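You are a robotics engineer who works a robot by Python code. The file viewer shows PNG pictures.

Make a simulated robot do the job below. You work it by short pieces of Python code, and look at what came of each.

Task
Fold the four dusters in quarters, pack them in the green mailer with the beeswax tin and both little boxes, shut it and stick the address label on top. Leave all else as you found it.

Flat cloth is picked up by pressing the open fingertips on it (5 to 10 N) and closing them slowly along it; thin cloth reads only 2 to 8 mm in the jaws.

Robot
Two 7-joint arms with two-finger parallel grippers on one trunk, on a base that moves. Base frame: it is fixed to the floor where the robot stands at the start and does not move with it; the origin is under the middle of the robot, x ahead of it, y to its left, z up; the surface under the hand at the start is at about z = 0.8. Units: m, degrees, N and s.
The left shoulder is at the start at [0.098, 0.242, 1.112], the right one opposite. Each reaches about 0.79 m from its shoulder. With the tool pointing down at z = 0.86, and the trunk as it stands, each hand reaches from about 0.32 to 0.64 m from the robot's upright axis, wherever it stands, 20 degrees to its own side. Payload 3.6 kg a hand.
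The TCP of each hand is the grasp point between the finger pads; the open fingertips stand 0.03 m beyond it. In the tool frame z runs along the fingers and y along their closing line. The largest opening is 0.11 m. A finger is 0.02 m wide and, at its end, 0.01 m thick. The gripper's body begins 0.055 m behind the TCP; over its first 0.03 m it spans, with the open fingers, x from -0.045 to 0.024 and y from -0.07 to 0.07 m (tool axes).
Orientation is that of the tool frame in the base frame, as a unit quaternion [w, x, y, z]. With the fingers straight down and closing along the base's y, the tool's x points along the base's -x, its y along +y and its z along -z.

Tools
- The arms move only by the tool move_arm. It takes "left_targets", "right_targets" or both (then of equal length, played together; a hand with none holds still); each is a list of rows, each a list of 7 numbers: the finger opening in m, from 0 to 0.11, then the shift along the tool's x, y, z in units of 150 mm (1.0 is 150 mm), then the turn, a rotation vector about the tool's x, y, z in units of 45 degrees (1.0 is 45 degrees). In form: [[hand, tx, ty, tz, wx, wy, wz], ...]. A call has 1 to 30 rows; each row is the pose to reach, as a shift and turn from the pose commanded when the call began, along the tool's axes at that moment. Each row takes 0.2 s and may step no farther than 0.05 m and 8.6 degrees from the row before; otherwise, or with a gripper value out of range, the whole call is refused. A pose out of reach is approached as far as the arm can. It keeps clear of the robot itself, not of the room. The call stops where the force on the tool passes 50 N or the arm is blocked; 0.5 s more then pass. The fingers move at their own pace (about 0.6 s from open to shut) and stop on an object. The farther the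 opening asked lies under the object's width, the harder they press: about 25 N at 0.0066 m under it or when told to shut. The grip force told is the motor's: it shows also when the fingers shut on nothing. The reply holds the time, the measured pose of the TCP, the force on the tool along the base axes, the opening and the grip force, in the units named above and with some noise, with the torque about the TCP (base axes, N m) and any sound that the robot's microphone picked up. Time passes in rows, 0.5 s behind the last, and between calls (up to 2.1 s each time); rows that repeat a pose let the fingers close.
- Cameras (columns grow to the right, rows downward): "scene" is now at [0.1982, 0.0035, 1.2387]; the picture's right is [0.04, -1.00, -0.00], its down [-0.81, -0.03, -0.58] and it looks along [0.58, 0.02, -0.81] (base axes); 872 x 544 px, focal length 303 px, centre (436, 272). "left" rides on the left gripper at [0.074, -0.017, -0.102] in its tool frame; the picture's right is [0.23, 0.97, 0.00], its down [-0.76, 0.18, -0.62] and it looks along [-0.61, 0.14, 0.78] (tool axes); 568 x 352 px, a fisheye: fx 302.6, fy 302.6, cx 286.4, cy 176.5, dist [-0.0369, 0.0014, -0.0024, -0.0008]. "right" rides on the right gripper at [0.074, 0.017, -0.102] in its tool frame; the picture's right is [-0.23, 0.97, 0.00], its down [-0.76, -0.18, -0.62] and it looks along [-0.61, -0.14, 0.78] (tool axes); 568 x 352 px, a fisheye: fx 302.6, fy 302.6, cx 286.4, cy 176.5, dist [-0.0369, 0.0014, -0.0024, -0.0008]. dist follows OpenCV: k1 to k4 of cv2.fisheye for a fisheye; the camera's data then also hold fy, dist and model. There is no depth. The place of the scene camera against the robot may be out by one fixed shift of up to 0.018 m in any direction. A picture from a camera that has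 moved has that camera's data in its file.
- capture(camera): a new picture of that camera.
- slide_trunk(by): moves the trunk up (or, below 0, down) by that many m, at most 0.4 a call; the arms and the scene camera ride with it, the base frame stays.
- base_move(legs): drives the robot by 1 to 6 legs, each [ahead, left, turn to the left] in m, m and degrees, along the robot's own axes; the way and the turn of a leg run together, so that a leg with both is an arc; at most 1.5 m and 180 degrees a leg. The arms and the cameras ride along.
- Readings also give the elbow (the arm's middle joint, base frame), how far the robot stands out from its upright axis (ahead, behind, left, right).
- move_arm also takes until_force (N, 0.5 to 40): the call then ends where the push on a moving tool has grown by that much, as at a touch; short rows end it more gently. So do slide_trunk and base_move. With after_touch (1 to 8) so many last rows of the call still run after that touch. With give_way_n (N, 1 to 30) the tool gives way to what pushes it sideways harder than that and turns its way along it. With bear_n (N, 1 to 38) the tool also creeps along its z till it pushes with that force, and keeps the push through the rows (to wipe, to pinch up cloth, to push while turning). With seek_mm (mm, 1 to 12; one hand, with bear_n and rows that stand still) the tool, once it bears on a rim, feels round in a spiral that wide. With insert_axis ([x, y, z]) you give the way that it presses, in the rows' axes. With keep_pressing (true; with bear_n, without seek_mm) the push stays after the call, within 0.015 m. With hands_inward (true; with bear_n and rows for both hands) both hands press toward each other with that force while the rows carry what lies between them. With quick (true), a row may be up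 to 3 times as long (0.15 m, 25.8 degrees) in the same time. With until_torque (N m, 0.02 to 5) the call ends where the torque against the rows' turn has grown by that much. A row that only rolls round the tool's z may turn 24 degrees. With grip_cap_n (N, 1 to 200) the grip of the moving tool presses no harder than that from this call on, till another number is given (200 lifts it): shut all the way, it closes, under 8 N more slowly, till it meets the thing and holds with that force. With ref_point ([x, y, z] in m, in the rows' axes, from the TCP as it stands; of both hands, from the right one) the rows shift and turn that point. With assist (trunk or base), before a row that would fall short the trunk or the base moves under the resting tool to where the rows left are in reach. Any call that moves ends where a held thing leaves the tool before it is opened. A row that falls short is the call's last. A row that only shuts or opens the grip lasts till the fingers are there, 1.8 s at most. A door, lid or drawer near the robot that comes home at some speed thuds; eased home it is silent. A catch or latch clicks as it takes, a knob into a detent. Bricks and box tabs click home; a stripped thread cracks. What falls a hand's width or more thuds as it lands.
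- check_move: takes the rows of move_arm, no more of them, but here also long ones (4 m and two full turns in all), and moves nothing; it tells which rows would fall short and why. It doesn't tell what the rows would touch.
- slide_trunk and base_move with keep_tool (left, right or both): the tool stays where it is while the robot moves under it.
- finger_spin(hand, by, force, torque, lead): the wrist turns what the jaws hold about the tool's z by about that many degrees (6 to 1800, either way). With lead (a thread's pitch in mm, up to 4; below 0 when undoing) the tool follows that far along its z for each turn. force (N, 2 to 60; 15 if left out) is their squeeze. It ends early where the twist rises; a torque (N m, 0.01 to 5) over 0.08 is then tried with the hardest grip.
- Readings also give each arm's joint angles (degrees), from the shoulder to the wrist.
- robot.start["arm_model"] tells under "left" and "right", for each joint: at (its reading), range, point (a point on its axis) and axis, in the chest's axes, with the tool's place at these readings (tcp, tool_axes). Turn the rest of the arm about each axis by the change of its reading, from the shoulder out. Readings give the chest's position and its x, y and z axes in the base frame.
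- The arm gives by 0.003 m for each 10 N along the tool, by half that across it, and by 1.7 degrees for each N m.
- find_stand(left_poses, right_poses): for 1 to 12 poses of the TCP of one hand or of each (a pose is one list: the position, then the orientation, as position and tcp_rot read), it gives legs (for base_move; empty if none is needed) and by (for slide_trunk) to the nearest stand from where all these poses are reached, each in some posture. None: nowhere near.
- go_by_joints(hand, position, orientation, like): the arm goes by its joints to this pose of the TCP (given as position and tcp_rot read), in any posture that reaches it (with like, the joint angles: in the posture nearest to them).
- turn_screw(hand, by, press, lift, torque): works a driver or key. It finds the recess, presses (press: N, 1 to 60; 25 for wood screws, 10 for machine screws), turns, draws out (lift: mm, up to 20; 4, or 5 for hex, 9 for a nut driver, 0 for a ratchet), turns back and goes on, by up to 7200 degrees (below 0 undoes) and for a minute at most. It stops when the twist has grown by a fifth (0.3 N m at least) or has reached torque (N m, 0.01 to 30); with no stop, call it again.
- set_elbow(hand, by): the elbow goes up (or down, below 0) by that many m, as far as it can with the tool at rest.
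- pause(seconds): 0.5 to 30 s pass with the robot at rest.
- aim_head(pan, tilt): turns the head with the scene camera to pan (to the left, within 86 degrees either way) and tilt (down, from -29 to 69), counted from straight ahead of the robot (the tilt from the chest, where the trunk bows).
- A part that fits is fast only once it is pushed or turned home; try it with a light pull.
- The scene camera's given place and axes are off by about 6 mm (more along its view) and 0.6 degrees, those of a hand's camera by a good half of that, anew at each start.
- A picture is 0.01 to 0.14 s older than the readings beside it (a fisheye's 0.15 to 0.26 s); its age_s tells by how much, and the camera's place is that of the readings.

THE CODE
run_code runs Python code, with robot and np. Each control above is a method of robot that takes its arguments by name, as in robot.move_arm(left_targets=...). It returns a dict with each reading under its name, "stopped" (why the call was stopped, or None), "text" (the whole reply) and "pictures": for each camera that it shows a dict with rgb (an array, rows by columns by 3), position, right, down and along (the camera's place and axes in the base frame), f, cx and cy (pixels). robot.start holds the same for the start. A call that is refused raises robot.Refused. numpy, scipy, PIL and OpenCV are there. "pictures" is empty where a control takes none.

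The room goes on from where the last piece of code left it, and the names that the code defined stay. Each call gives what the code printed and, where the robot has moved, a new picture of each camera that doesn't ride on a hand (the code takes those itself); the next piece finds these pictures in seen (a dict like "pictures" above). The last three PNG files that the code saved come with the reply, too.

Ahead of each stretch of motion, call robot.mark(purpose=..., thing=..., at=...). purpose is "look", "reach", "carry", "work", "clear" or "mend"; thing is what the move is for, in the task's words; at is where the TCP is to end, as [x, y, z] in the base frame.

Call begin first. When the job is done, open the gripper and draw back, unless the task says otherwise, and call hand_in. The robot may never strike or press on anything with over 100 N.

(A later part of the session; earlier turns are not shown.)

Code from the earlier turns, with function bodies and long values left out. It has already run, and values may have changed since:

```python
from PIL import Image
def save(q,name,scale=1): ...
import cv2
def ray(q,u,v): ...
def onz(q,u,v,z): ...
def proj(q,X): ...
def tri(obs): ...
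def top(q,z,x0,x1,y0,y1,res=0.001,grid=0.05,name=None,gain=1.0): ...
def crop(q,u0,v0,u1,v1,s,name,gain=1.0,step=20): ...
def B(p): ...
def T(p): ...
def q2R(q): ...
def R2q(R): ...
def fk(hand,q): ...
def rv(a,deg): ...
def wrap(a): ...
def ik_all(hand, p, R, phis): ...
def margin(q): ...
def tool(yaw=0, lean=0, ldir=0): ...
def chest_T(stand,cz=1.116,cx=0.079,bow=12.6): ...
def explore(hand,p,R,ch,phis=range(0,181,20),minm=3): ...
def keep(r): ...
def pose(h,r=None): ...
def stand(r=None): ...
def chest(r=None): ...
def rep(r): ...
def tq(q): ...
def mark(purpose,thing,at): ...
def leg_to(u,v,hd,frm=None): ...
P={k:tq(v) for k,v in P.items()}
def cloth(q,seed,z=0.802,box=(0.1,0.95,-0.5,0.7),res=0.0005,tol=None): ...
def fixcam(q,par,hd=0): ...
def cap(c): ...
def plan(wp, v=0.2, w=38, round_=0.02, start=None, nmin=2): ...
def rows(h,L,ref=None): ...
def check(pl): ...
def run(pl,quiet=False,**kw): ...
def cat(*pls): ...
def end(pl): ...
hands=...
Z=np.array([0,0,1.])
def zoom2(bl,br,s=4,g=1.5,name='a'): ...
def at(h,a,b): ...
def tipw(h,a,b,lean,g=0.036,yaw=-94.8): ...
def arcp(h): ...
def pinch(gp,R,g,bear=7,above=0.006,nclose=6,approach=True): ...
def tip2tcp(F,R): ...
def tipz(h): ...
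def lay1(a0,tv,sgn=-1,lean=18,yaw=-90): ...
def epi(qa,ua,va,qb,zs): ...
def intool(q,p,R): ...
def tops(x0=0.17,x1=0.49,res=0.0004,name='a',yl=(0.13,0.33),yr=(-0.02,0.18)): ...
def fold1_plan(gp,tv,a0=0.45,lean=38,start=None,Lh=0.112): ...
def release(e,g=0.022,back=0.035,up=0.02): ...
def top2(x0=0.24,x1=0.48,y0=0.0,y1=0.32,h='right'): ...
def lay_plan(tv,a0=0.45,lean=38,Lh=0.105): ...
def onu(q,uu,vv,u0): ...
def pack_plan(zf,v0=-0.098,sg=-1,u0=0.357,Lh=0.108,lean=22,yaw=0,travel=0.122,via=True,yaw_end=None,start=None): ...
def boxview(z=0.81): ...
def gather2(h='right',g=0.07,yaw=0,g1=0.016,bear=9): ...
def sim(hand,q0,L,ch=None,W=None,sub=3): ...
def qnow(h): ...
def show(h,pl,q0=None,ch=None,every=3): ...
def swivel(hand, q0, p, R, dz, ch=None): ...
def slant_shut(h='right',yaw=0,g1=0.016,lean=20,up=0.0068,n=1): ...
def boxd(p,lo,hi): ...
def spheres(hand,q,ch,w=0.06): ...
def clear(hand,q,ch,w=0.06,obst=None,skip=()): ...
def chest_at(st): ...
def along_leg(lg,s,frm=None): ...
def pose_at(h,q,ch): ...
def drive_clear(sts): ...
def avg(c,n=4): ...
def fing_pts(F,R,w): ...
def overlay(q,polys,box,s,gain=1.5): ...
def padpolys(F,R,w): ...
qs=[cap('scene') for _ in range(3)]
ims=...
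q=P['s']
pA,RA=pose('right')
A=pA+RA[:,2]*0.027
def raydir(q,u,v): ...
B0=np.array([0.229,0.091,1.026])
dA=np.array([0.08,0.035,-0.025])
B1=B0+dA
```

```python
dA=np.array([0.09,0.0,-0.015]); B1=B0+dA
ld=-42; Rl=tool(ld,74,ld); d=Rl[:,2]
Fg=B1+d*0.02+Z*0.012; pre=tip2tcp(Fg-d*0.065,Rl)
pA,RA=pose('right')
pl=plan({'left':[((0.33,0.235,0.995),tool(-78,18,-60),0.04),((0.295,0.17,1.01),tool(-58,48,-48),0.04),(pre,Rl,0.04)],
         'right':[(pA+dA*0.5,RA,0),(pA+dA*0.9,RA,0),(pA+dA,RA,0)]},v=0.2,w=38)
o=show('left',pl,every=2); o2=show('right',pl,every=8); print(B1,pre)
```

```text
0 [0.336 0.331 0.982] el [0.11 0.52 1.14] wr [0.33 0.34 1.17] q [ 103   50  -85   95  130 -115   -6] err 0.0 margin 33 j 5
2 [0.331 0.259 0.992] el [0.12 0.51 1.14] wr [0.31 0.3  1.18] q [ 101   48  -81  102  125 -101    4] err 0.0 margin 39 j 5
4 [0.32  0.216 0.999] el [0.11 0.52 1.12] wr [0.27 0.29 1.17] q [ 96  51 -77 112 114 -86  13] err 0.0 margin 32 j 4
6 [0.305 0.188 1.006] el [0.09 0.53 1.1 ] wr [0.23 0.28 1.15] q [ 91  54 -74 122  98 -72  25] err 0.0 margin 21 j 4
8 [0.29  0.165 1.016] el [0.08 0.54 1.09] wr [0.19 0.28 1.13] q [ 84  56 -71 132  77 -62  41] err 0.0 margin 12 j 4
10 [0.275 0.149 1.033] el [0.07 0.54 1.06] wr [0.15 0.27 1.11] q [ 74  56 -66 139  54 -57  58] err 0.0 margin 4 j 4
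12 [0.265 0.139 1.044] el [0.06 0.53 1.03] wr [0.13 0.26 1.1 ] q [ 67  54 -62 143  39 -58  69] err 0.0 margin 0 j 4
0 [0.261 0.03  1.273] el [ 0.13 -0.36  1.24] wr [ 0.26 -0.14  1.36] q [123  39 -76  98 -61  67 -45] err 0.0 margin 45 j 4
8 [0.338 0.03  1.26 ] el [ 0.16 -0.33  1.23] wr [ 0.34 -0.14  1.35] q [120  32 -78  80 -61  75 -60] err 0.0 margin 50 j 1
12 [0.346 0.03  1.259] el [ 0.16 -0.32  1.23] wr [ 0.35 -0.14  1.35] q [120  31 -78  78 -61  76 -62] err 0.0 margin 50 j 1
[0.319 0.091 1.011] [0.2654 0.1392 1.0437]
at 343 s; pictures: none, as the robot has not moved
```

```python
dA=np.array([0.10,0.0,-0.015]); B1=B0+dA
ld=-50; Rl=tool(ld,72,ld); d=Rl[:,2]
Fg=B1+d*0.02+Z*0.012; pre=tip2tcp(Fg-d*0.062,Rl)
pl=plan({'left':[((0.335,0.235,0.995),tool(-80,18,-65),0.04),((0.308,0.172,1.015),tool(-63,48,-55),0.04),(pre,Rl,0.04)],
         'right':[(pA+dA*0.5,RA,0),(pA+dA*0.93,RA,0),(pA+dA,RA,0)]},v=0.2,w=38)
o=show('left',pl,every=3)
if max(x[1][1] for x in o)<0.552 and check(pl):
    mark('reach','pink duster',tip2tcp(Fg,Rl)); r=run(pl)
    hands(); P['s']=cap('scene')
```

```text
0 [0.337 0.331 0.982] el [0.11 0.52 1.14] wr [0.33 0.34 1.17] q [ 103   50  -85   95  130 -115   -6] err 0.0 margin 33 j 5
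3 [0.333 0.233 0.996] el [0.12 0.51 1.13] wr [0.3  0.29 1.17] q [ 99  48 -79 103 122 -95   5] err 0.0 margin 40 j 4
6 [0.316 0.192 1.009] el [0.09 0.53 1.1 ] wr [0.25 0.29 1.16] q [ 91  53 -73 117 106 -73  14] err 0.0 margin 27 j 4
9 [0.299 0.161 1.027] el [0.07 0.54 1.08] wr [0.2  0.29 1.13] q [ 81  57 -67 128  81 -53  30] err 0.0 margin 15 j 4
12 [0.285 0.143 1.045] el [0.06 0.54 1.04] wr [0.17 0.28 1.1 ] q [ 69  56 -60 135  55 -45  48] err 0.0 margin 8 j 4
check: 13 rows every row is in reach
t 347.6 stopped None stand [-0.202  0.051  0.7  ] chest z 1.1371 out [0.61, 0.28, 0.56, 0.44]
  L [0.2858 0.1429 1.0458] z [ 0.61 -0.73 -0.31] x [-0.2   0.23 -0.95] w 0.0403 g 0.1 F [-1.6 -1.3  0.4] el [0.06 0.54 1.04] q [ 69  56 -60 135  55 -45  48]
  R [0.3551 0.0293 1.2591] z [-0.    0.88 -0.47] x [-0.01  0.47  0.88] w 0.0018 g 24.6 F [ 0.  -0.3 -0.4] el [ 0.16 -0.32  1.23] q [119  30 -78  75 -62  77 -63]
  >> left joints allow a turn about the tool's z of: [310.0, -140.0]
  >> right joints allow a turn about the tool's z of: [270.0, -110.0]
  >> stops so far: 1, the hardest at 60 N
at 348 s; pictures: scene, hands.png
```

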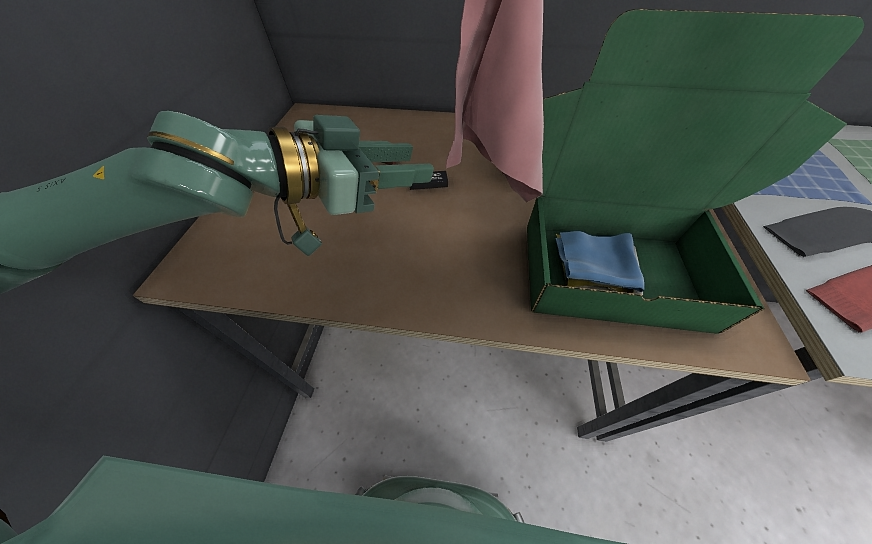

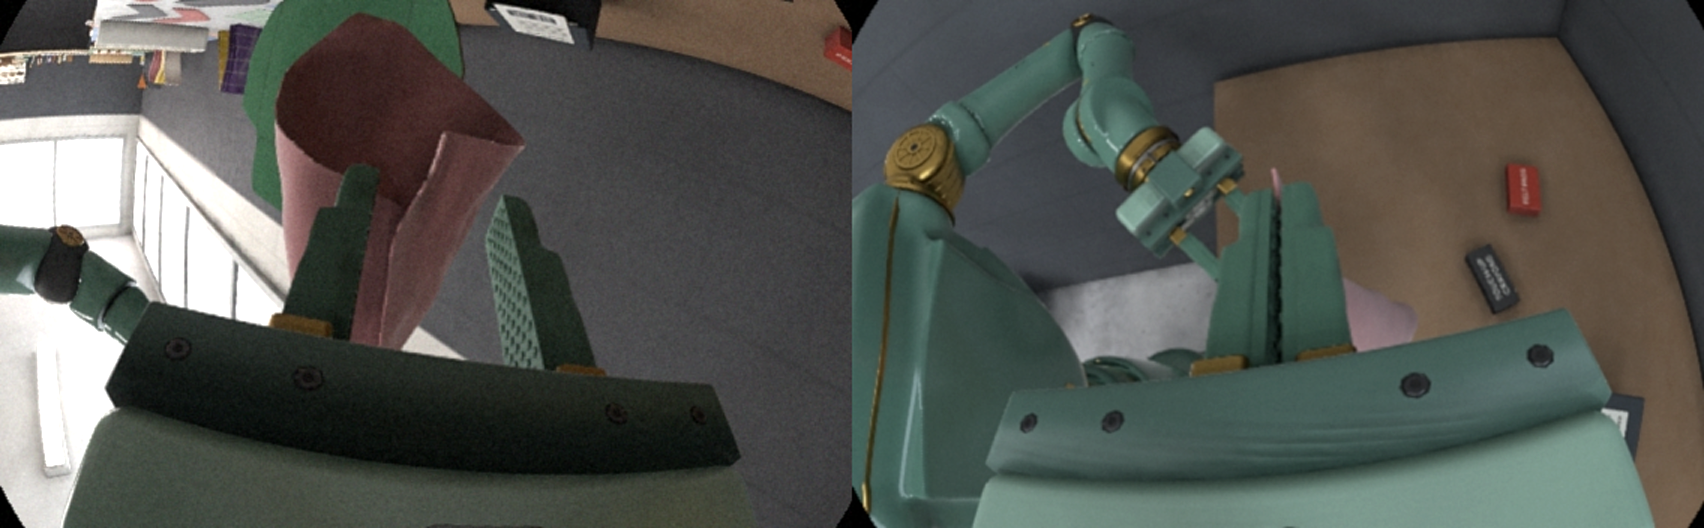

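```python
P['left']=avg('left',3); P['s']=avg('scene',2)
crop(P['left'],160,0,380,240,4,'a',1.6)
crop(P['s'],400,60,560,220,6,'b',1.4)
```

```text
at 351 s; pictures: a.png, b.png
```

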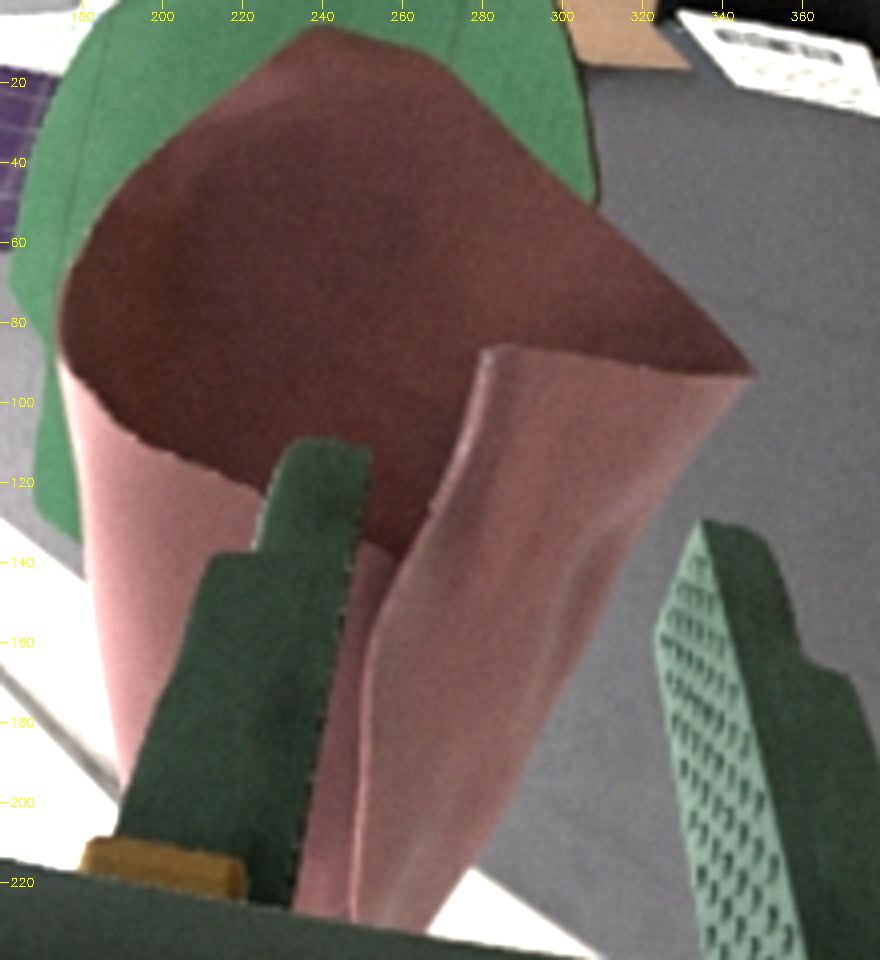

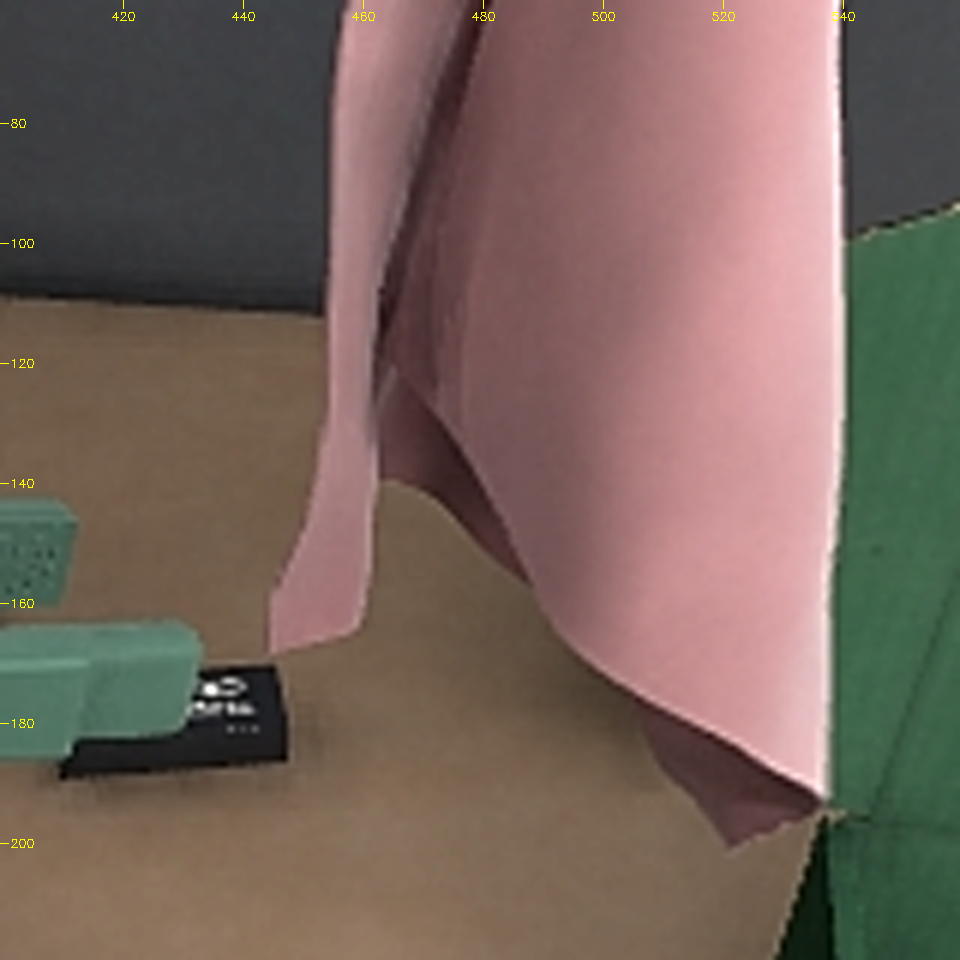

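```python
qL,qS=P['left'],P['s']
Bc,e_=tri([(qL,280.5,87),(qS,444.5,168)]); print('B',Bc,e_)
print('bend',tri([(qL,287,86),(qS,459,164)]),tri([(qL,292,87),(qS,459,164)]))
print('far',tri([(qL,348,93),(qS,464,139)]))
print('C',tri([(qL,237,6),(qS,521,201)]))
print('AB',tri([(qL,268,127),(qS,453,135)]),tri([(qL,253,160),(qS,454,110)]))
print(np.linalg.norm(Bc-(pose('right')[0]+pose('right')[1][:,2]*0.027)))
Fg=Bc+d*0.019+Z*0.012
pp=padpolys(Fg,Rl,0.04)
Image.fromarray(np.concatenate([overlay(qL,pp,(220,40,350,170),6),overlay(qS,pp,(400,90,530,220),6)],1)).save('a.png')
```

```text
B [0.3192 0.0901 1.016 ] [0.0005, 0.0005]
bend (array([0.3379, 0.0737, 1.0137]), [0.0024, 0.0024]) (array([0.3408, 0.0745, 1.0129]), [0.0035, 0.0035])
far (array([0.4102, 0.0732, 1.0086]), [0.0038, 0.0038])
C (array([ 0.3476, -0.0239,  0.9507]), [0.0016, 0.0016])
AB (array([0.332 , 0.0787, 1.0494]), [0.0062, 0.0062]) (array([0.33  , 0.0761, 1.0776]), [0.01, 0.01])
0.2359746325518878
at 351 s; pictures: a.png
```

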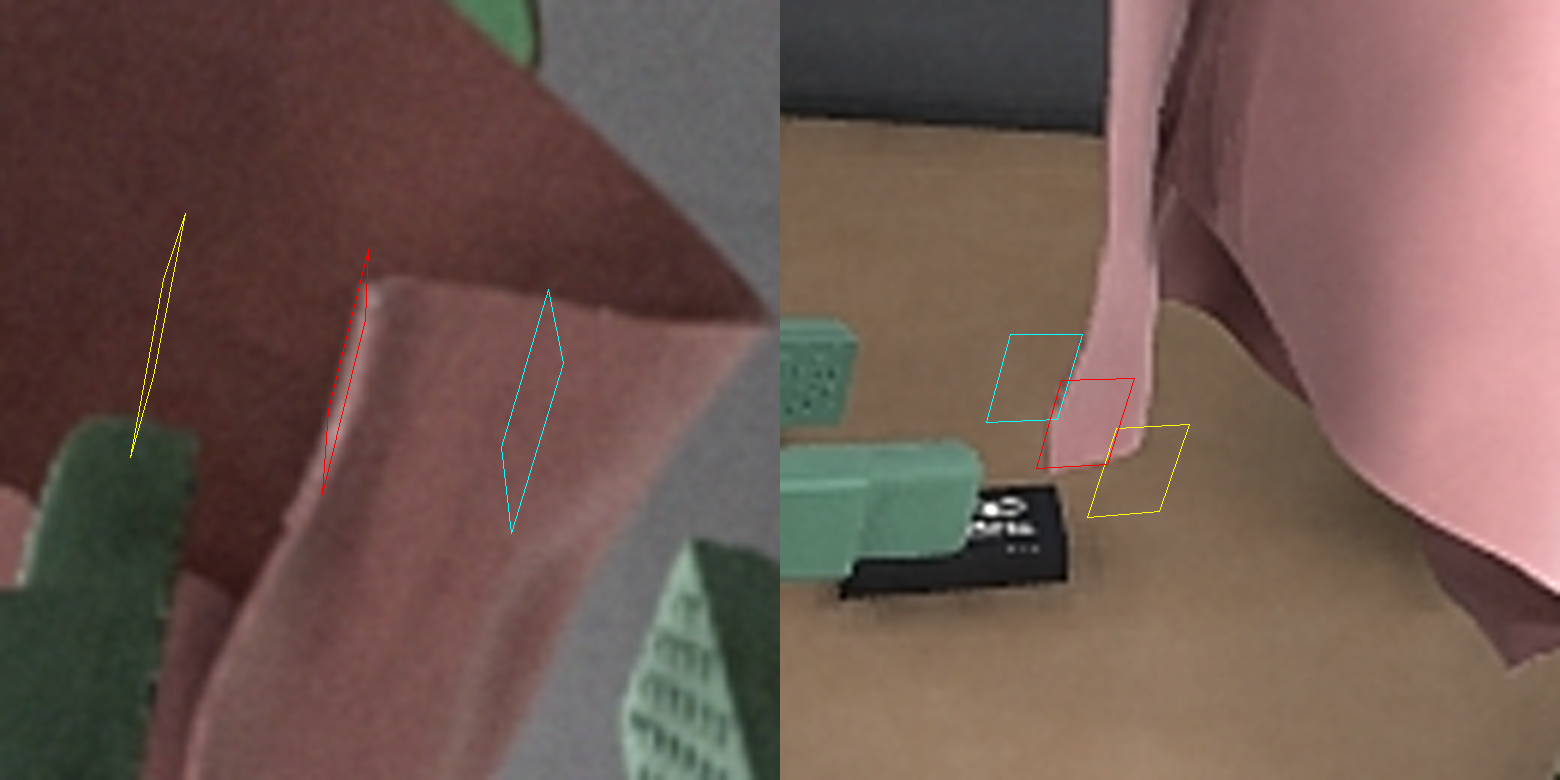

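```python
Fg=Bc+d*0.021+Z*0.010; pg=tip2tcp(Fg,Rl)
pl=plan({'left':[(pg-d*0.025,Rl,0.032),(pg,Rl,0.032)]},v=0.08,round_=0.006)
pl['left']+=[(pg,Rl,0.032),(pg,Rl,0.0)]
r=run(pl)
hands(); P['s']=cap('scene')
```

```text
t 354.2 stopped None stand [-0.202  0.051  0.7  ] chest z 1.1371 out [0.61, 0.28, 0.52, 0.44]
  L [0.3136 0.0963 1.0282] z [ 0.61 -0.73 -0.31] x [-0.2   0.23 -0.95] w 0.0018 g 25.3 F [-2.  -1.6  0.5] el [0.1  0.49 1.01] q [ 68  44 -62 128  50 -50  50]
  R [0.3551 0.0292 1.2592] z [-0.    0.88 -0.47] x [-0.01  0.47  0.88] w 0.0018 g 25.1 F [0.1 0.1 0.4] el [ 0.16 -0.32  1.23] q [119  30 -78  75 -62  77 -63]
  >> left joints allow a turn about the tool's z of: [330.0, -160.0]
  >> stops so far: 1, the hardest at 60 N
at 355 s; pictures: scene, hands.png
```

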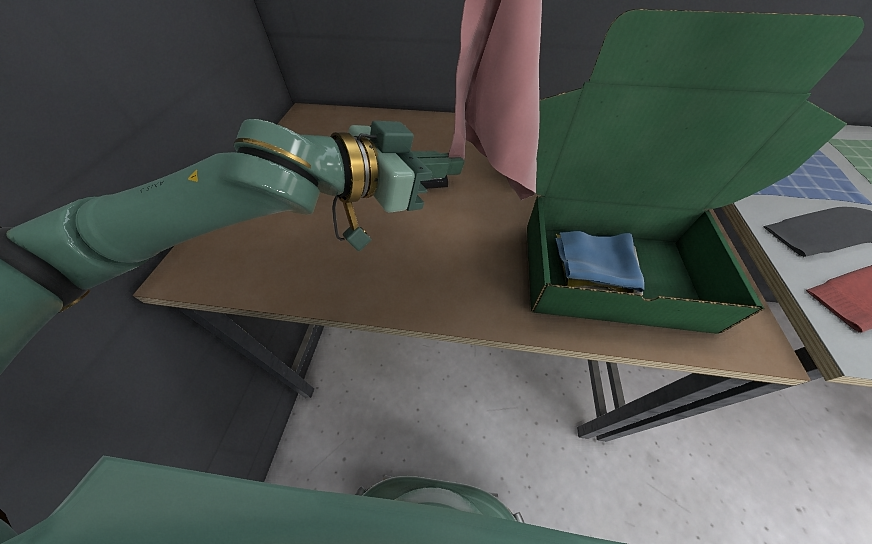

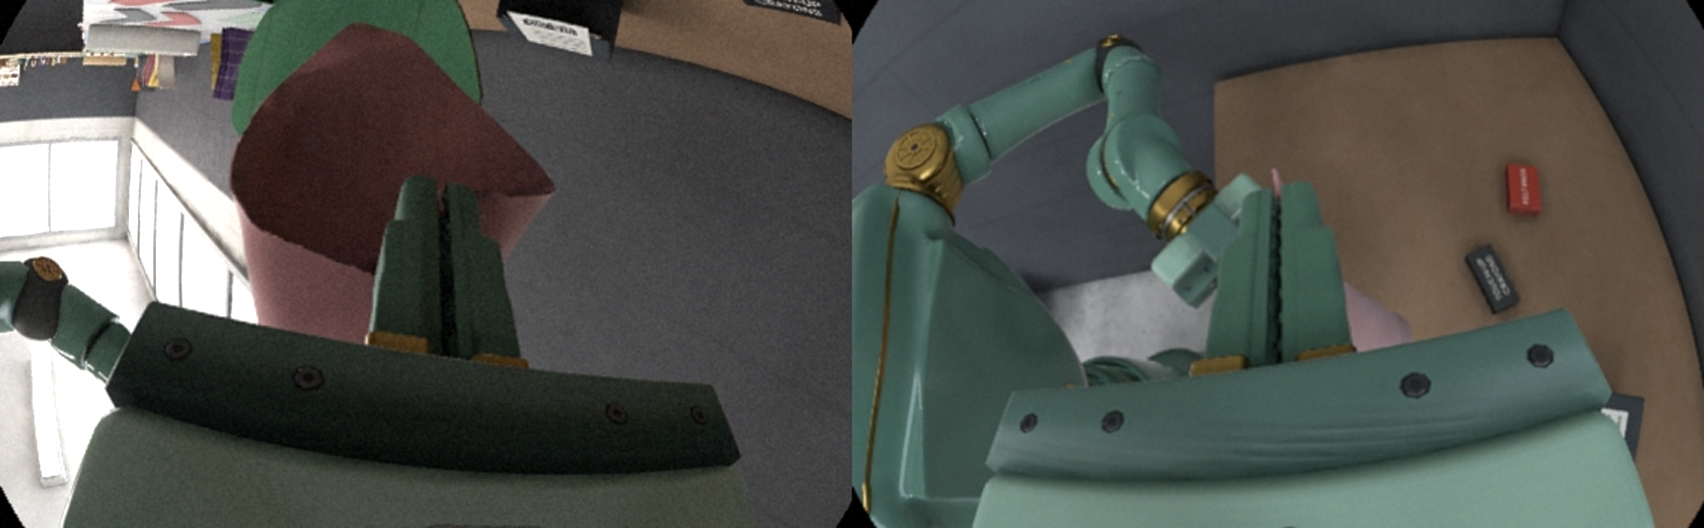

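```python
vL,vR=0.292,0.075; tzL,tzR=tipz('left'),tipz('right')
def both(L,Rr,**kw):
    return plan({'left':[(tip2tcp(F,R),R,0) for F,R in L],'right':[(tip2tcp(F,R),R,0) for F,R in Rr]},**kw)
sp=both([((0.32,0.19,1.045),tool(-72,38,-72)),((0.285,0.27,1.06),tool(-88,8,-130)),((0.262,vL,1.056),tool(-90,10,180))],
        [((0.33,0.065,1.19),tool(-55,48,90)),((0.285,0.073,1.10),tool(-15,30,95)),((0.262,vR,1.066),tool(0,25,105))],v=0.14,w=35,round_=0.02)
def tipsd(pl): return np.round([np.linalg.norm((a[0]+a[1][:,2]*0.03)-(b[0]+b[1][:,2]*0.03)) for a,b in zip(pl['left'],pl['right'])],3)
print(tipsd(sp))
h1=both([((a,vL,tzL+b),tool(-90,l,0)) for a,b,l in [(0.275,0.222,-10),(0.31,0.187,-8),(0.35,0.15,-3),(0.39,0.114,4)]],
        [((a,vR,tzR+b+0.01),tool(0,l,ld)) for a,b,l,ld in [(0.275,0.222,23,100),(0.31,0.187,20,80),(0.35,0.15,18,55),(0.39,0.114,20,25)]],v=0.11,round_=0.008,start=end(sp))
h2=both([((a,vL,tzL+b),tool(-90,l,0)) for a,b,l in [(0.377,0.10,10),(0.35,0.083,16),(0.317,0.055,23),(0.295,0.028,28),(0.283,0.011,32)]],
        [((a,vR,tzR+b),tool(0,l,ld)) for a,b,l,ld in [(0.377,0.11,21,30),(0.348,0.091,23,45),(0.312,0.061,27,65),(0.287,0.032,31,80),(0.273,0.011,35,90)]],v=0.11,round_=0.008,start=end(h1))
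al=cat(sp,h1,h2); ch=chest()
for h in ['left','right']:
    o=show(h,al,every=4); print(min(clear(h,x[0],ch,0.002) for x in o),max(x[1][1] for x in o))
```

```text
[0.224 0.214 0.205 0.198 0.193 0.191 0.189 0.186 0.185 0.186 0.189 0.194 0.201 0.208 0.215 0.217]
0 [0.314 0.103 1.03 ] el [0.1  0.5  1.03] wr [0.2  0.24 1.1 ] q [ 71  46 -63 127  55 -49  47] err 0.0 margin 16 j 4
4 [0.314 0.176 1.057] el [0.09 0.53 1.11] wr [0.25 0.3  1.19] q [ 93  54 -69 116 113 -67  12] err 0.0 margin 28 j 4
8 [0.305 0.232 1.076] el [0.1  0.52 1.16] wr [0.29 0.31 1.25] q [ 106   51  -76  103  140 -100    8] err 0.0 margin 24 j 5
12 [0.286 0.273 1.088] el [0.11 0.5  1.21] wr [0.3  0.29 1.28] q [ 119   46  -88   98  157 -126   11] err 0.0 margin 7 j 5
16 [0.27  0.292 1.08 ] el [0.11 0.5  1.21] wr [0.3  0.29 1.27] q [ 122   46  -93   99  163 -133   13] err 0.0 margin 1 j 5
20 [0.313 0.292 1.02 ] el [0.13 0.49 1.17] wr [0.34 0.29 1.21] q [ 110   43  -89   92  148 -128    5] err 0.0 margin 15 j 5
24 [0.37  0.292 0.963] el [0.14 0.47 1.12] wr [0.37 0.29 1.15] q [  98   40  -82   86  126 -118   -6] err 0.0 margin 37 j 5
28 [0.369 0.292 0.93 ] el [0.13 0.49 1.1 ] wr [0.33 0.29 1.12] q [  91   44  -79   96  109 -107   -6] err 0.0 margin 48 j 4
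32 [0.306 0.292 0.885] el [0.08 0.54 1.07] wr [0.23 0.29 1.06] q [ 81  55 -80 120  85 -95   4] err 0.0 margin 24 j 4
36 [0.267 0.292 0.838] el [0.04 0.55 1.04] wr [0.17 0.29 1.  ] q [ 70  60 -84 130  60 -88  12] err 0.0 margin 14 j 4
(0.025, 'wallL', 'upper') 0.5502513367319286
0 [0.354 0.03  1.256] el [ 0.16 -0.32  1.23] wr [ 0.35 -0.14  1.35] q [119  30 -78  75 -63  78 -65] err 0.0 margin 50 j 1
4 [0.337 0.039 1.224] el [ 0.16 -0.31  1.23] wr [ 0.34 -0.11  1.34] q [120  29 -80  79 -69  81 -84] err 0.0 margin 49 j 1
8 [0.314 0.048 1.179] el [ 0.17 -0.31  1.23] wr [ 0.32 -0.08  1.32] q [ 121   28  -84   85  -75   83 -103] err 0.0 margin 49 j 1
12 [0.285 0.058 1.125] el [ 0.17 -0.29  1.24] wr [ 0.29 -0.04  1.29] q [ 122   25  -89   93  -82   85 -121] err 0.0 margin 48 j 2
16 [0.267 0.063 1.087] el [ 0.18 -0.28  1.23] wr [ 0.29 -0.01  1.26] q [ 120   23  -92   95  -84   87 -134] err 0.0 margin 38 j 7
20 [0.308 0.065 1.024] el [ 0.19 -0.27  1.21] wr [0.3 0.  1.2] q [ 117   20  -98   94  -95   79 -130] err 0.0 margin 42 j 7
24 [0.363 0.069 0.968] el [ 0.2  -0.23  1.2 ] wr [0.32 0.03 1.15] q [ 115   12 -107   86 -106   74 -126] err 0.0 margin 35 j 2
28 [0.365 0.069 0.935] el [ 0.2  -0.22  1.19] wr [0.31 0.03 1.11] q [ 113   12 -109   89 -113   69 -119] err 0.0 margin 34 j 2
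32 [0.307 0.063 0.886] el [ 0.19 -0.28  1.13] wr [ 0.27 -0.01  1.06] q [ 103   23 -106  102 -116   57 -111] err 0.0 margin 40 j 3
36 [0.273 0.058 0.834] el [ 0.18 -0.31  1.07] wr [ 0.27 -0.05  0.99] q [  91   28 -103  100 -102   47 -124] err 0.0 margin 43 j 4
(-0.0, 'tray', 'body') -0.2103332171450283
at 355 s; pictures: none, as the robot has not moved
```

```python
sp=both([((0.32,0.19,1.045),tool(-72,38,-72)),((0.29,0.27,1.06),tool(-88,10,-60)),((0.27,vL,1.056),tool(-90,5,0))],
        [((0.33,0.065,1.19),tool(-55,48,90)),((0.29,0.073,1.10),tool(-15,30,95)),((0.27,vR,1.066),tool(0,25,100))],v=0.14,w=35,round_=0.02)
o=show('left',sp,every=5)
if max(x[1][1] for x in o)<0.552 and check(sp):
    mark('work','pink duster',end(sp)['right'][0]); r=run(sp)
    hands(); P['s']=cap('scene')
```

```text
0 [0.314 0.103 1.03 ] el [0.1  0.5  1.03] wr [0.2  0.24 1.1 ] q [ 71  46 -63 127  55 -49  47] err 0.0 margin 16 j 4
5 [0.314 0.194 1.064] el [0.09 0.53 1.13] wr [0.27 0.31 1.21] q [ 96  53 -70 111 123 -76   8] err 0.0 margin 32 j 4
10 [0.296 0.253 1.083] el [0.1  0.52 1.17] wr [0.28 0.31 1.26] q [ 111   52  -78  106  140 -108    8] err 0.0 margin 23 j 5
15 [0.267 0.292 1.086] el [0.09 0.52 1.2 ] wr [0.25 0.29 1.28] q [ 120   52  -87  111  147 -124   13] err 0.0 margin 17 j 5
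check: 16 rows every row is in reach
t 359.2 stopped None stand [-0.201  0.051  0.7  ] chest z 1.1357 out [0.54, 0.28, 0.54, 0.4]
  L [0.267  0.2929 1.0865] z [ 0.09  0.   -1.  ] x [0. 1. 0.] w 0.0018 g 24.7 F [-0.9  0.5 -0.2] el [0.09 0.52 1.21] q [ 122   52  -89  111  147 -123   12]
  R [0.2725 0.0631 1.0929] z [-0.07  0.42 -0.91] x [-1.   -0.01  0.08] w 0.0018 g 25.4 F [-0.3  0.3  0.5] el [ 0.17 -0.28  1.23] q [ 121   23  -92   95  -84   86 -133]
  >> left joints allow a turn about the tool's z of: [210.0, -190.0]
  >> right joints allow a turn about the tool's z of: [310.0, -30.0]
  >> stops so far: 1, the hardest at 60 N
at 360 s; pictures: scene, hands.png
```

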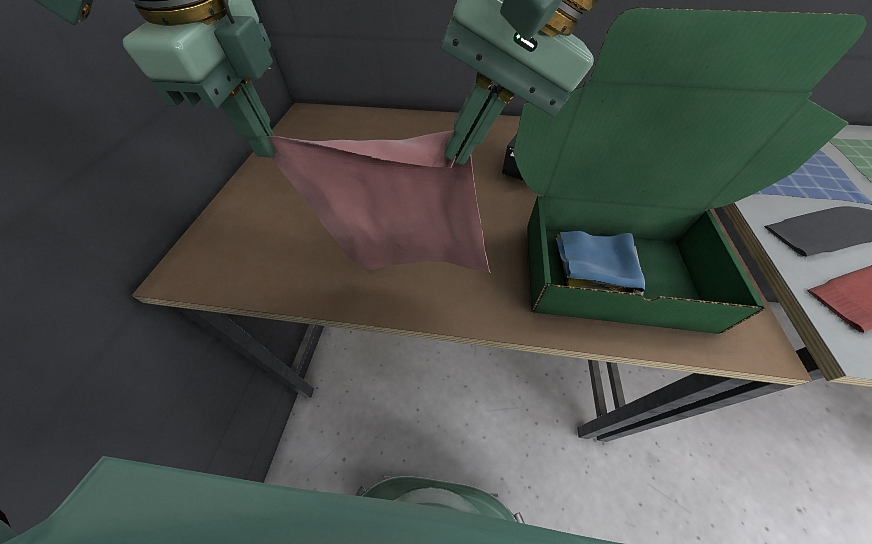

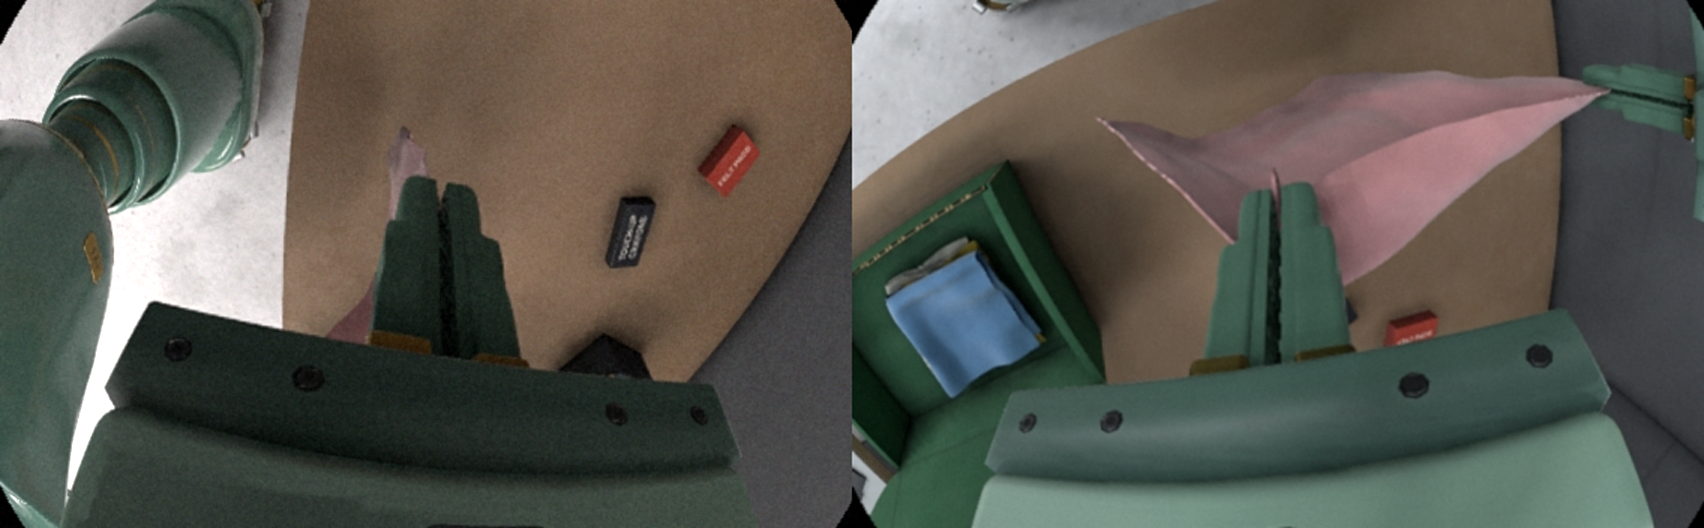

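```python
P['s']=cap('scene'); hands()
qS,qR,qL=P['s'],P['right'],P['left']
Image.fromarray(np.concatenate([overlay(qS,[],(260,110,510,290),3,1.4),overlay(qR,[],(150,30,520,210),3,1.3)],1)).save('a.png')
print('D',tri([(qS,489,271),(qR,164,79)]))
print('C',tri([(qS,368,269),(qL,269,85)]))
print('ledge',tri([(qS,452,131),(qR,325,192)]))
```

```text
D (array([0.2377, 0.0208, 0.9111]), [0.0052, 0.0052])
C (array([0.2834, 0.2225, 0.8163]), [0.001, 0.001])
ledge (array([0.2995, 0.0825, 1.0789]), [0.0022, 0.0022])
at 361 s; pictures: hands.png, a.png
```

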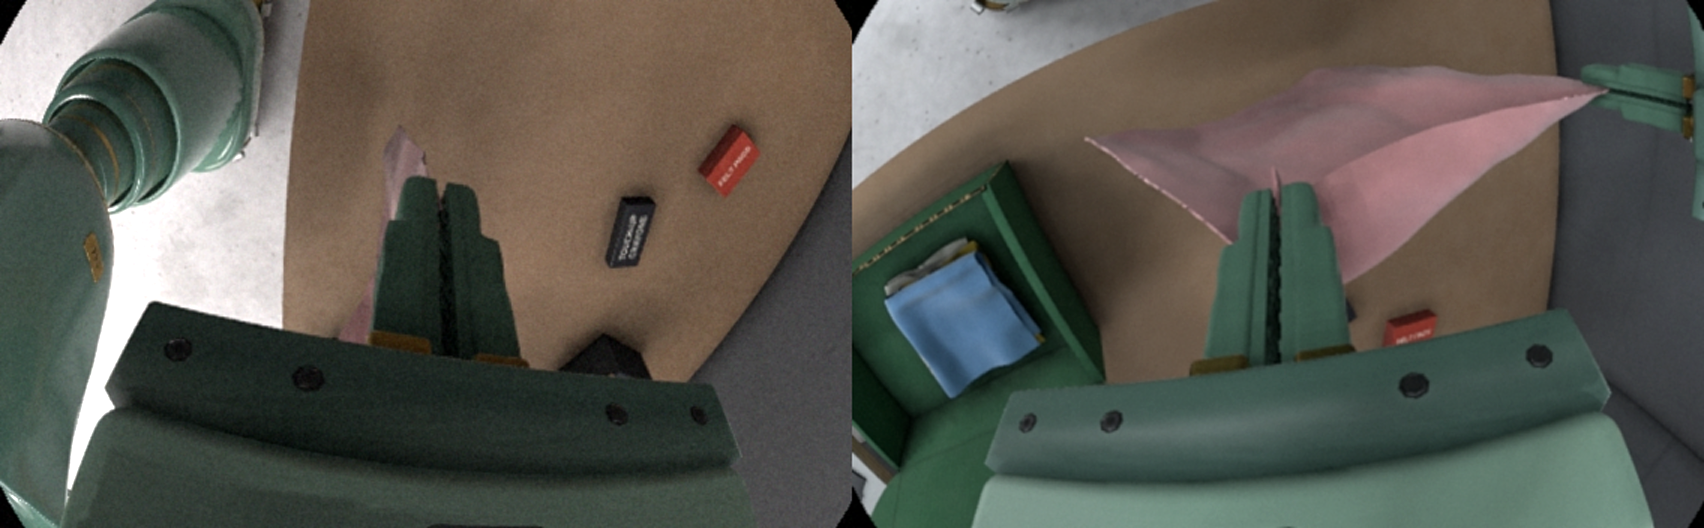

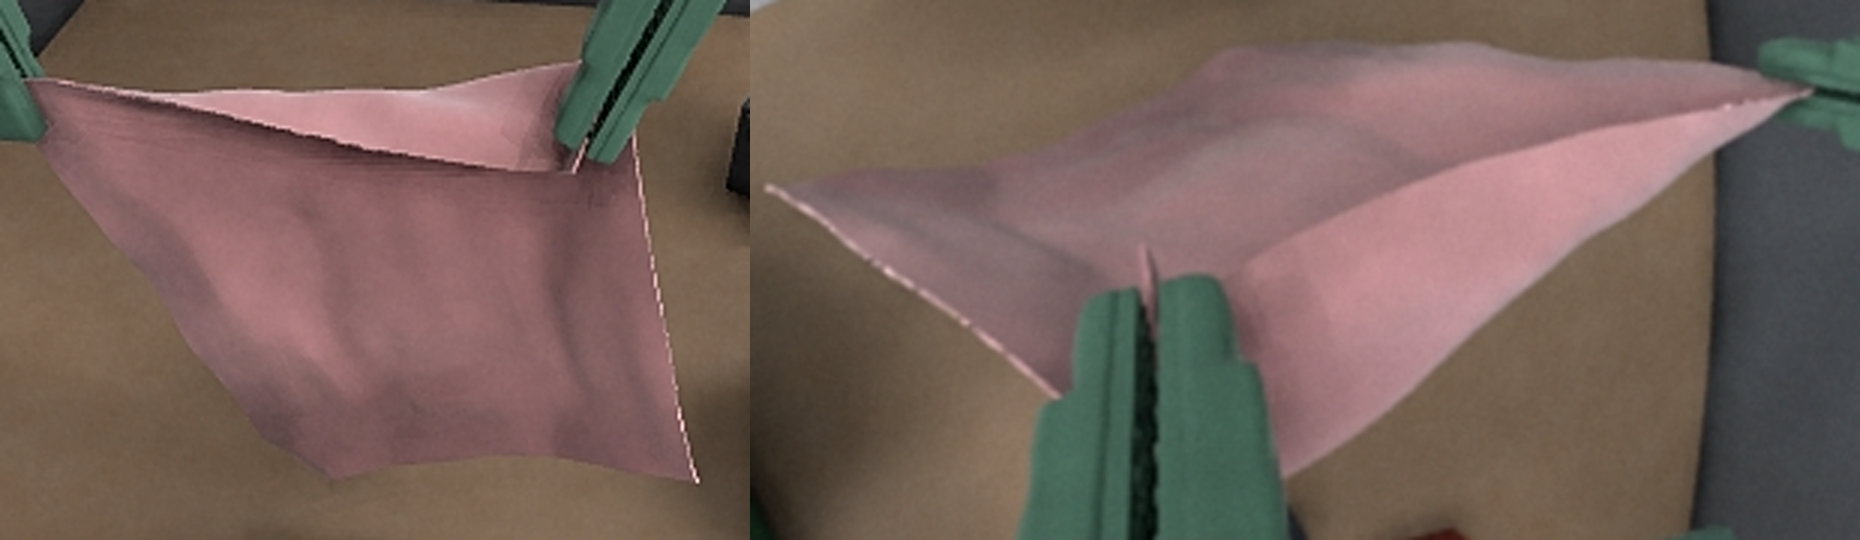

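```python
P['s']=cap('scene'); hands()
qS,qR,qL=P['s'],P['right'],P['left']
def pinkmask(q):
    im=q['rgb'].astype(float); r,g,b=im[...,0],im[...,1],im[...,2]
    return ((r>g*1.2)&(b>g*0.95)&(r>70)&(r<g*1.9)).astype(np.uint8)
crop(qS,260,110,510,290,5,'a',1.4); crop(qR,150,30,520,210,4,'b',1.3); crop(qL,200,60,330,240,5,'c',1.5)
```

```text
at 361 s; pictures: a.png, b.png, c.png
```

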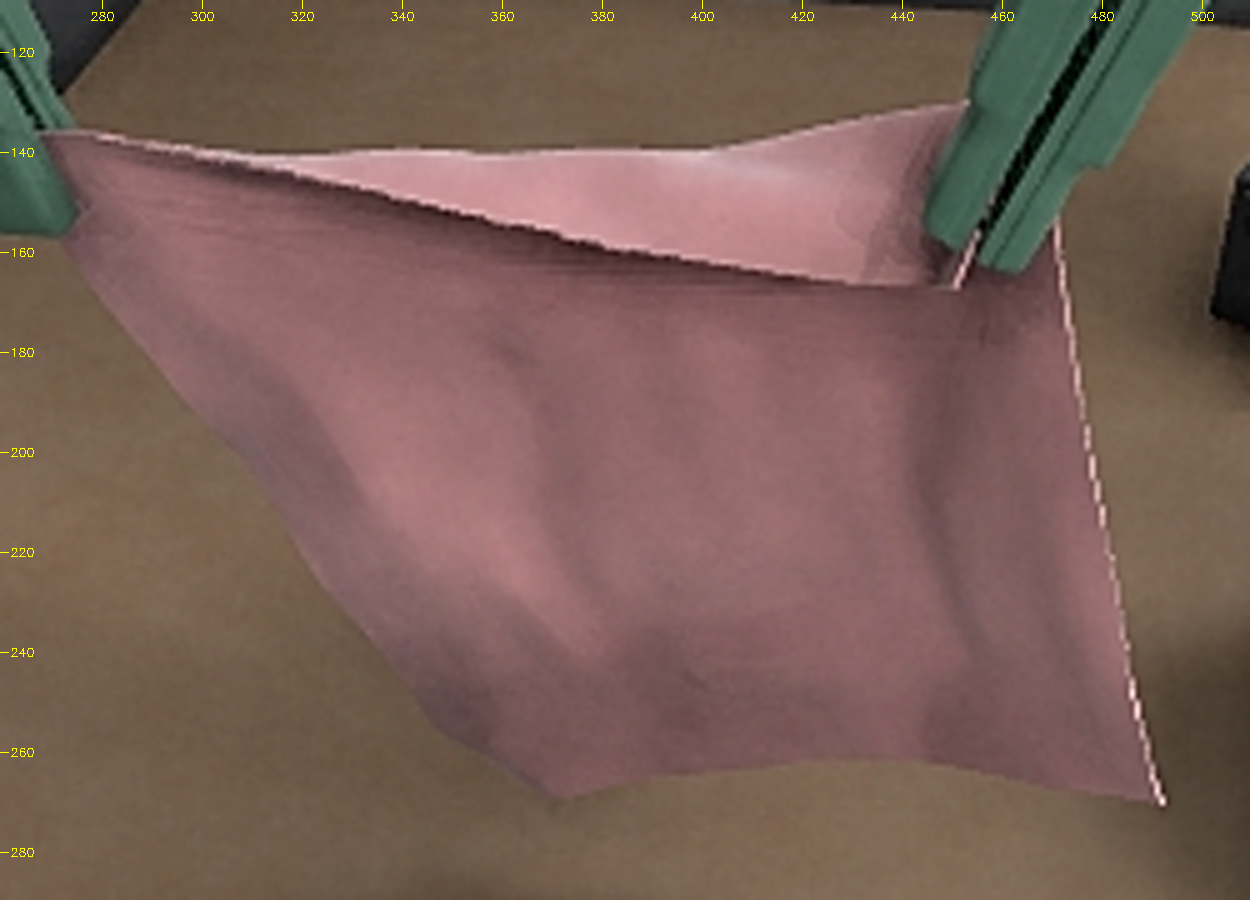

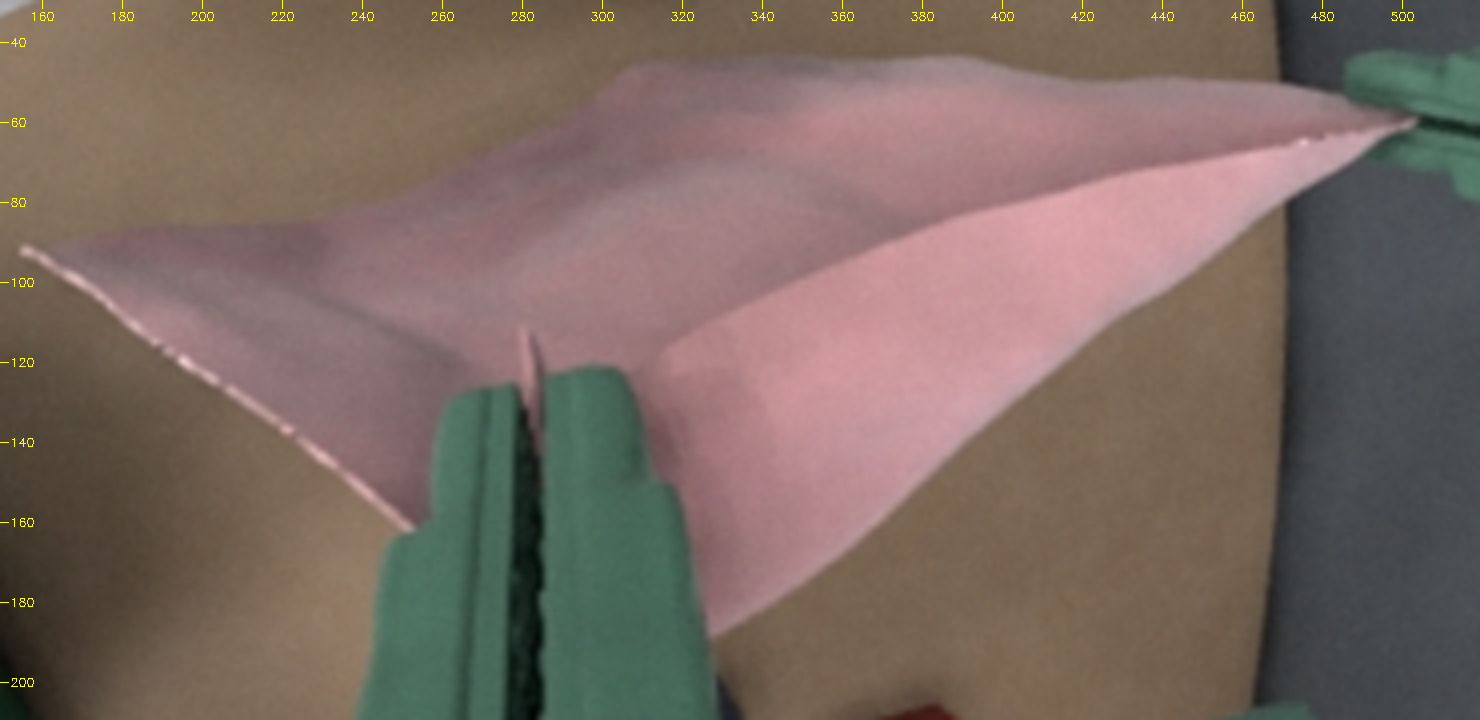

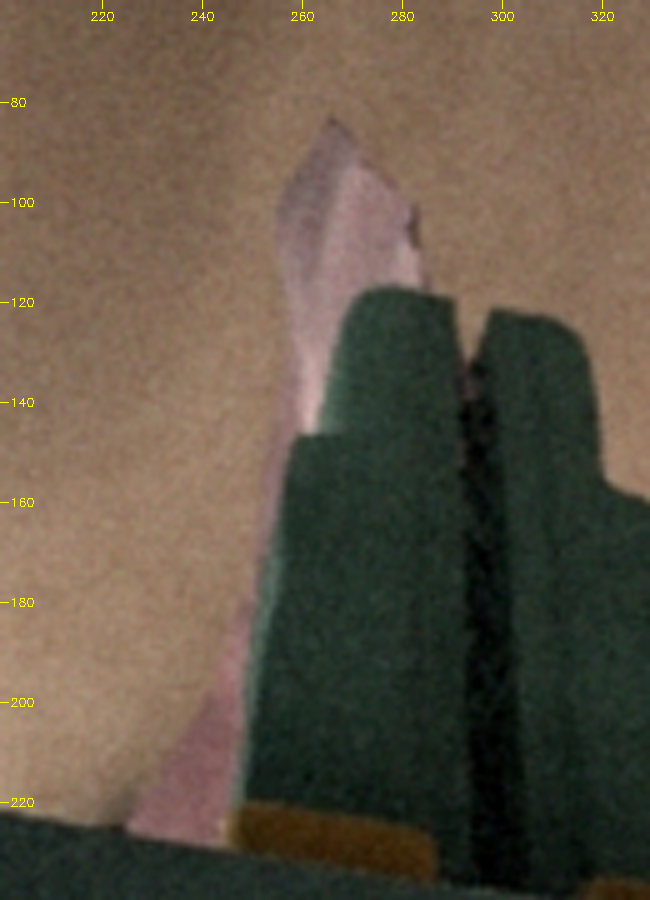

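```python
print('D',tri([(qS,492.5,270.5),(qR,155,92)]))
print('C',tri([(qS,371,269),(qL,266,83),(qR,308,46)]),tri([(qS,371,269),(qR,308,46)]))
print('Atip',tri([(qS,451,167),(qR,280,112)]))
print('Bexit',tri([(qS,268,136),(qR,503,60)]))
```

```text
D (array([0.248 , 0.0108, 0.8987]), [0.0017, 0.0017])
C (array([0.28  , 0.2201, 0.8138]), [0.0067, 0.0041, 0.004]) (array([0.2721, 0.2097, 0.8348]), [0.0002, 0.0002])
Atip (array([0.2557, 0.0772, 1.0627]), [0.0005, 0.0005])
Bexit (array([0.2725, 0.2846, 1.0717]), [0.0009, 0.0009])
at 361 s; pictures: none, as the robot has not moved
```

```python
vR=0.085
h1=both([((a,vL,tzL+b),tool(-90,l,0)) for a,b,l in [(0.262,0.248,5),(0.285,0.218,3),(0.318,0.185,2),(0.355,0.15,3),(0.393,0.114,6)]],
        [((a,vR,tzR+b),tool(0,l,ld)) for a,b,l,ld in [(0.255,0.19,22,110),(0.275,0.16,20,110),(0.305,0.13,17,105),(0.34,0.098,15,90),(0.375,0.066,15,60)]],v=0.11,round_=0.008)
print(tipsd(h1))
for h in ['left','right']:
    o=show(h,h1,every=5); print(min(clear(h,x[0],ch,0.002) for x in o),max(x[1][1] for x in o))
if check(h1):
    mark('work','pink duster',end(h1)['right'][0]); r=run(h1)
    hands(); P['s']=cap('scene'); top2(0.18,0.48,0.0,0.36)
```

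```text
[0.216 0.214 0.214 0.215 0.216 0.216 0.216 0.216 0.215 0.215 0.215 0.215 0.214 0.214]
0 [0.266 0.293 1.086] el [0.09 0.52 1.21] wr [0.25 0.29 1.28] q [ 122   52  -89  111  147 -123   12] err 0.0 margin 17 j 5
5 [0.28  0.292 1.054] el [0.1  0.52 1.19] wr [0.27 0.29 1.24] q [ 117   51  -89  109  142 -121   10] err 0.0 margin 21 j 5
10 [0.356 0.292 0.98 ] el [0.13 0.49 1.14] wr [0.35 0.29 1.17] q [ 103   43  -86   92  127 -114   -4] err 0.0 margin 37 j 5
13 [0.39  0.292 0.946] el [0.15 0.47 1.12] wr [0.37 0.29 1.13] q [  98   40  -84   85  117 -108  -11] err 0.0 margin 46 j 5
(0.049, 'wallL', 'upper') 0.5259997047217156
0 [0.271 0.064 1.086] el [ 0.18 -0.28  1.23] wr [ 0.29 -0.01  1.26] q [ 121   23  -92   95  -84   85 -133] err 0.0 margin 39 j 7
5 [0.276 0.075 0.991] el [ 0.19 -0.26  1.19] wr [0.3  0.01 1.17] q [ 114   18  -99   93  -89   80 -131] err 0.0 margin 40 j 7
10 [0.342 0.077 0.923] el [ 0.2  -0.22  1.16] wr [0.34 0.03 1.11] q [ 108   11 -105   80  -96   75 -136] err 0.0 margin 34 j 2
13 [0.371 0.078 0.893] el [ 0.21 -0.21  1.15] wr [0.35 0.04 1.08] q [ 106    9 -108   76 -102   70 -133] err 0.0 margin 31 j 2
(0.028, 'flaps', 'body') -0.20665984091552803
check: 14 rows every row is in reach
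t 364.0 stopped None stand [-0.202  0.051  0.7  ] chest z 1.1358 out [0.64, 0.28, 0.49, 0.33]
  L [0.3903 0.2921 0.9454] z [ 0.1   0.01 -0.99] x [-0.    1.    0.01] w 0.0018 g 24.5 F [-0.8  0.4 -0.4] el [0.15 0.47 1.12] q [  98   40  -84   85  117 -108  -10]
  R [0.3712 0.0785 0.8941] z [ 0.13  0.23 -0.96] x [-0.99  0.01 -0.13] w 0.0018 g 25.1 F [-0.4 -0.4  0.5] el [ 0.21 -0.21  1.15] q [ 106    9 -108   76 -102   70 -132]
  >> left joints allow a turn about the tool's z of: [170.0, -210.0]
  >> right joints allow a turn about the tool's z of: [330.0, -40.0]
  >> stops so far: 1, the hardest at 60 N
at 364 s; pictures: scene, hands.png, a.png
```

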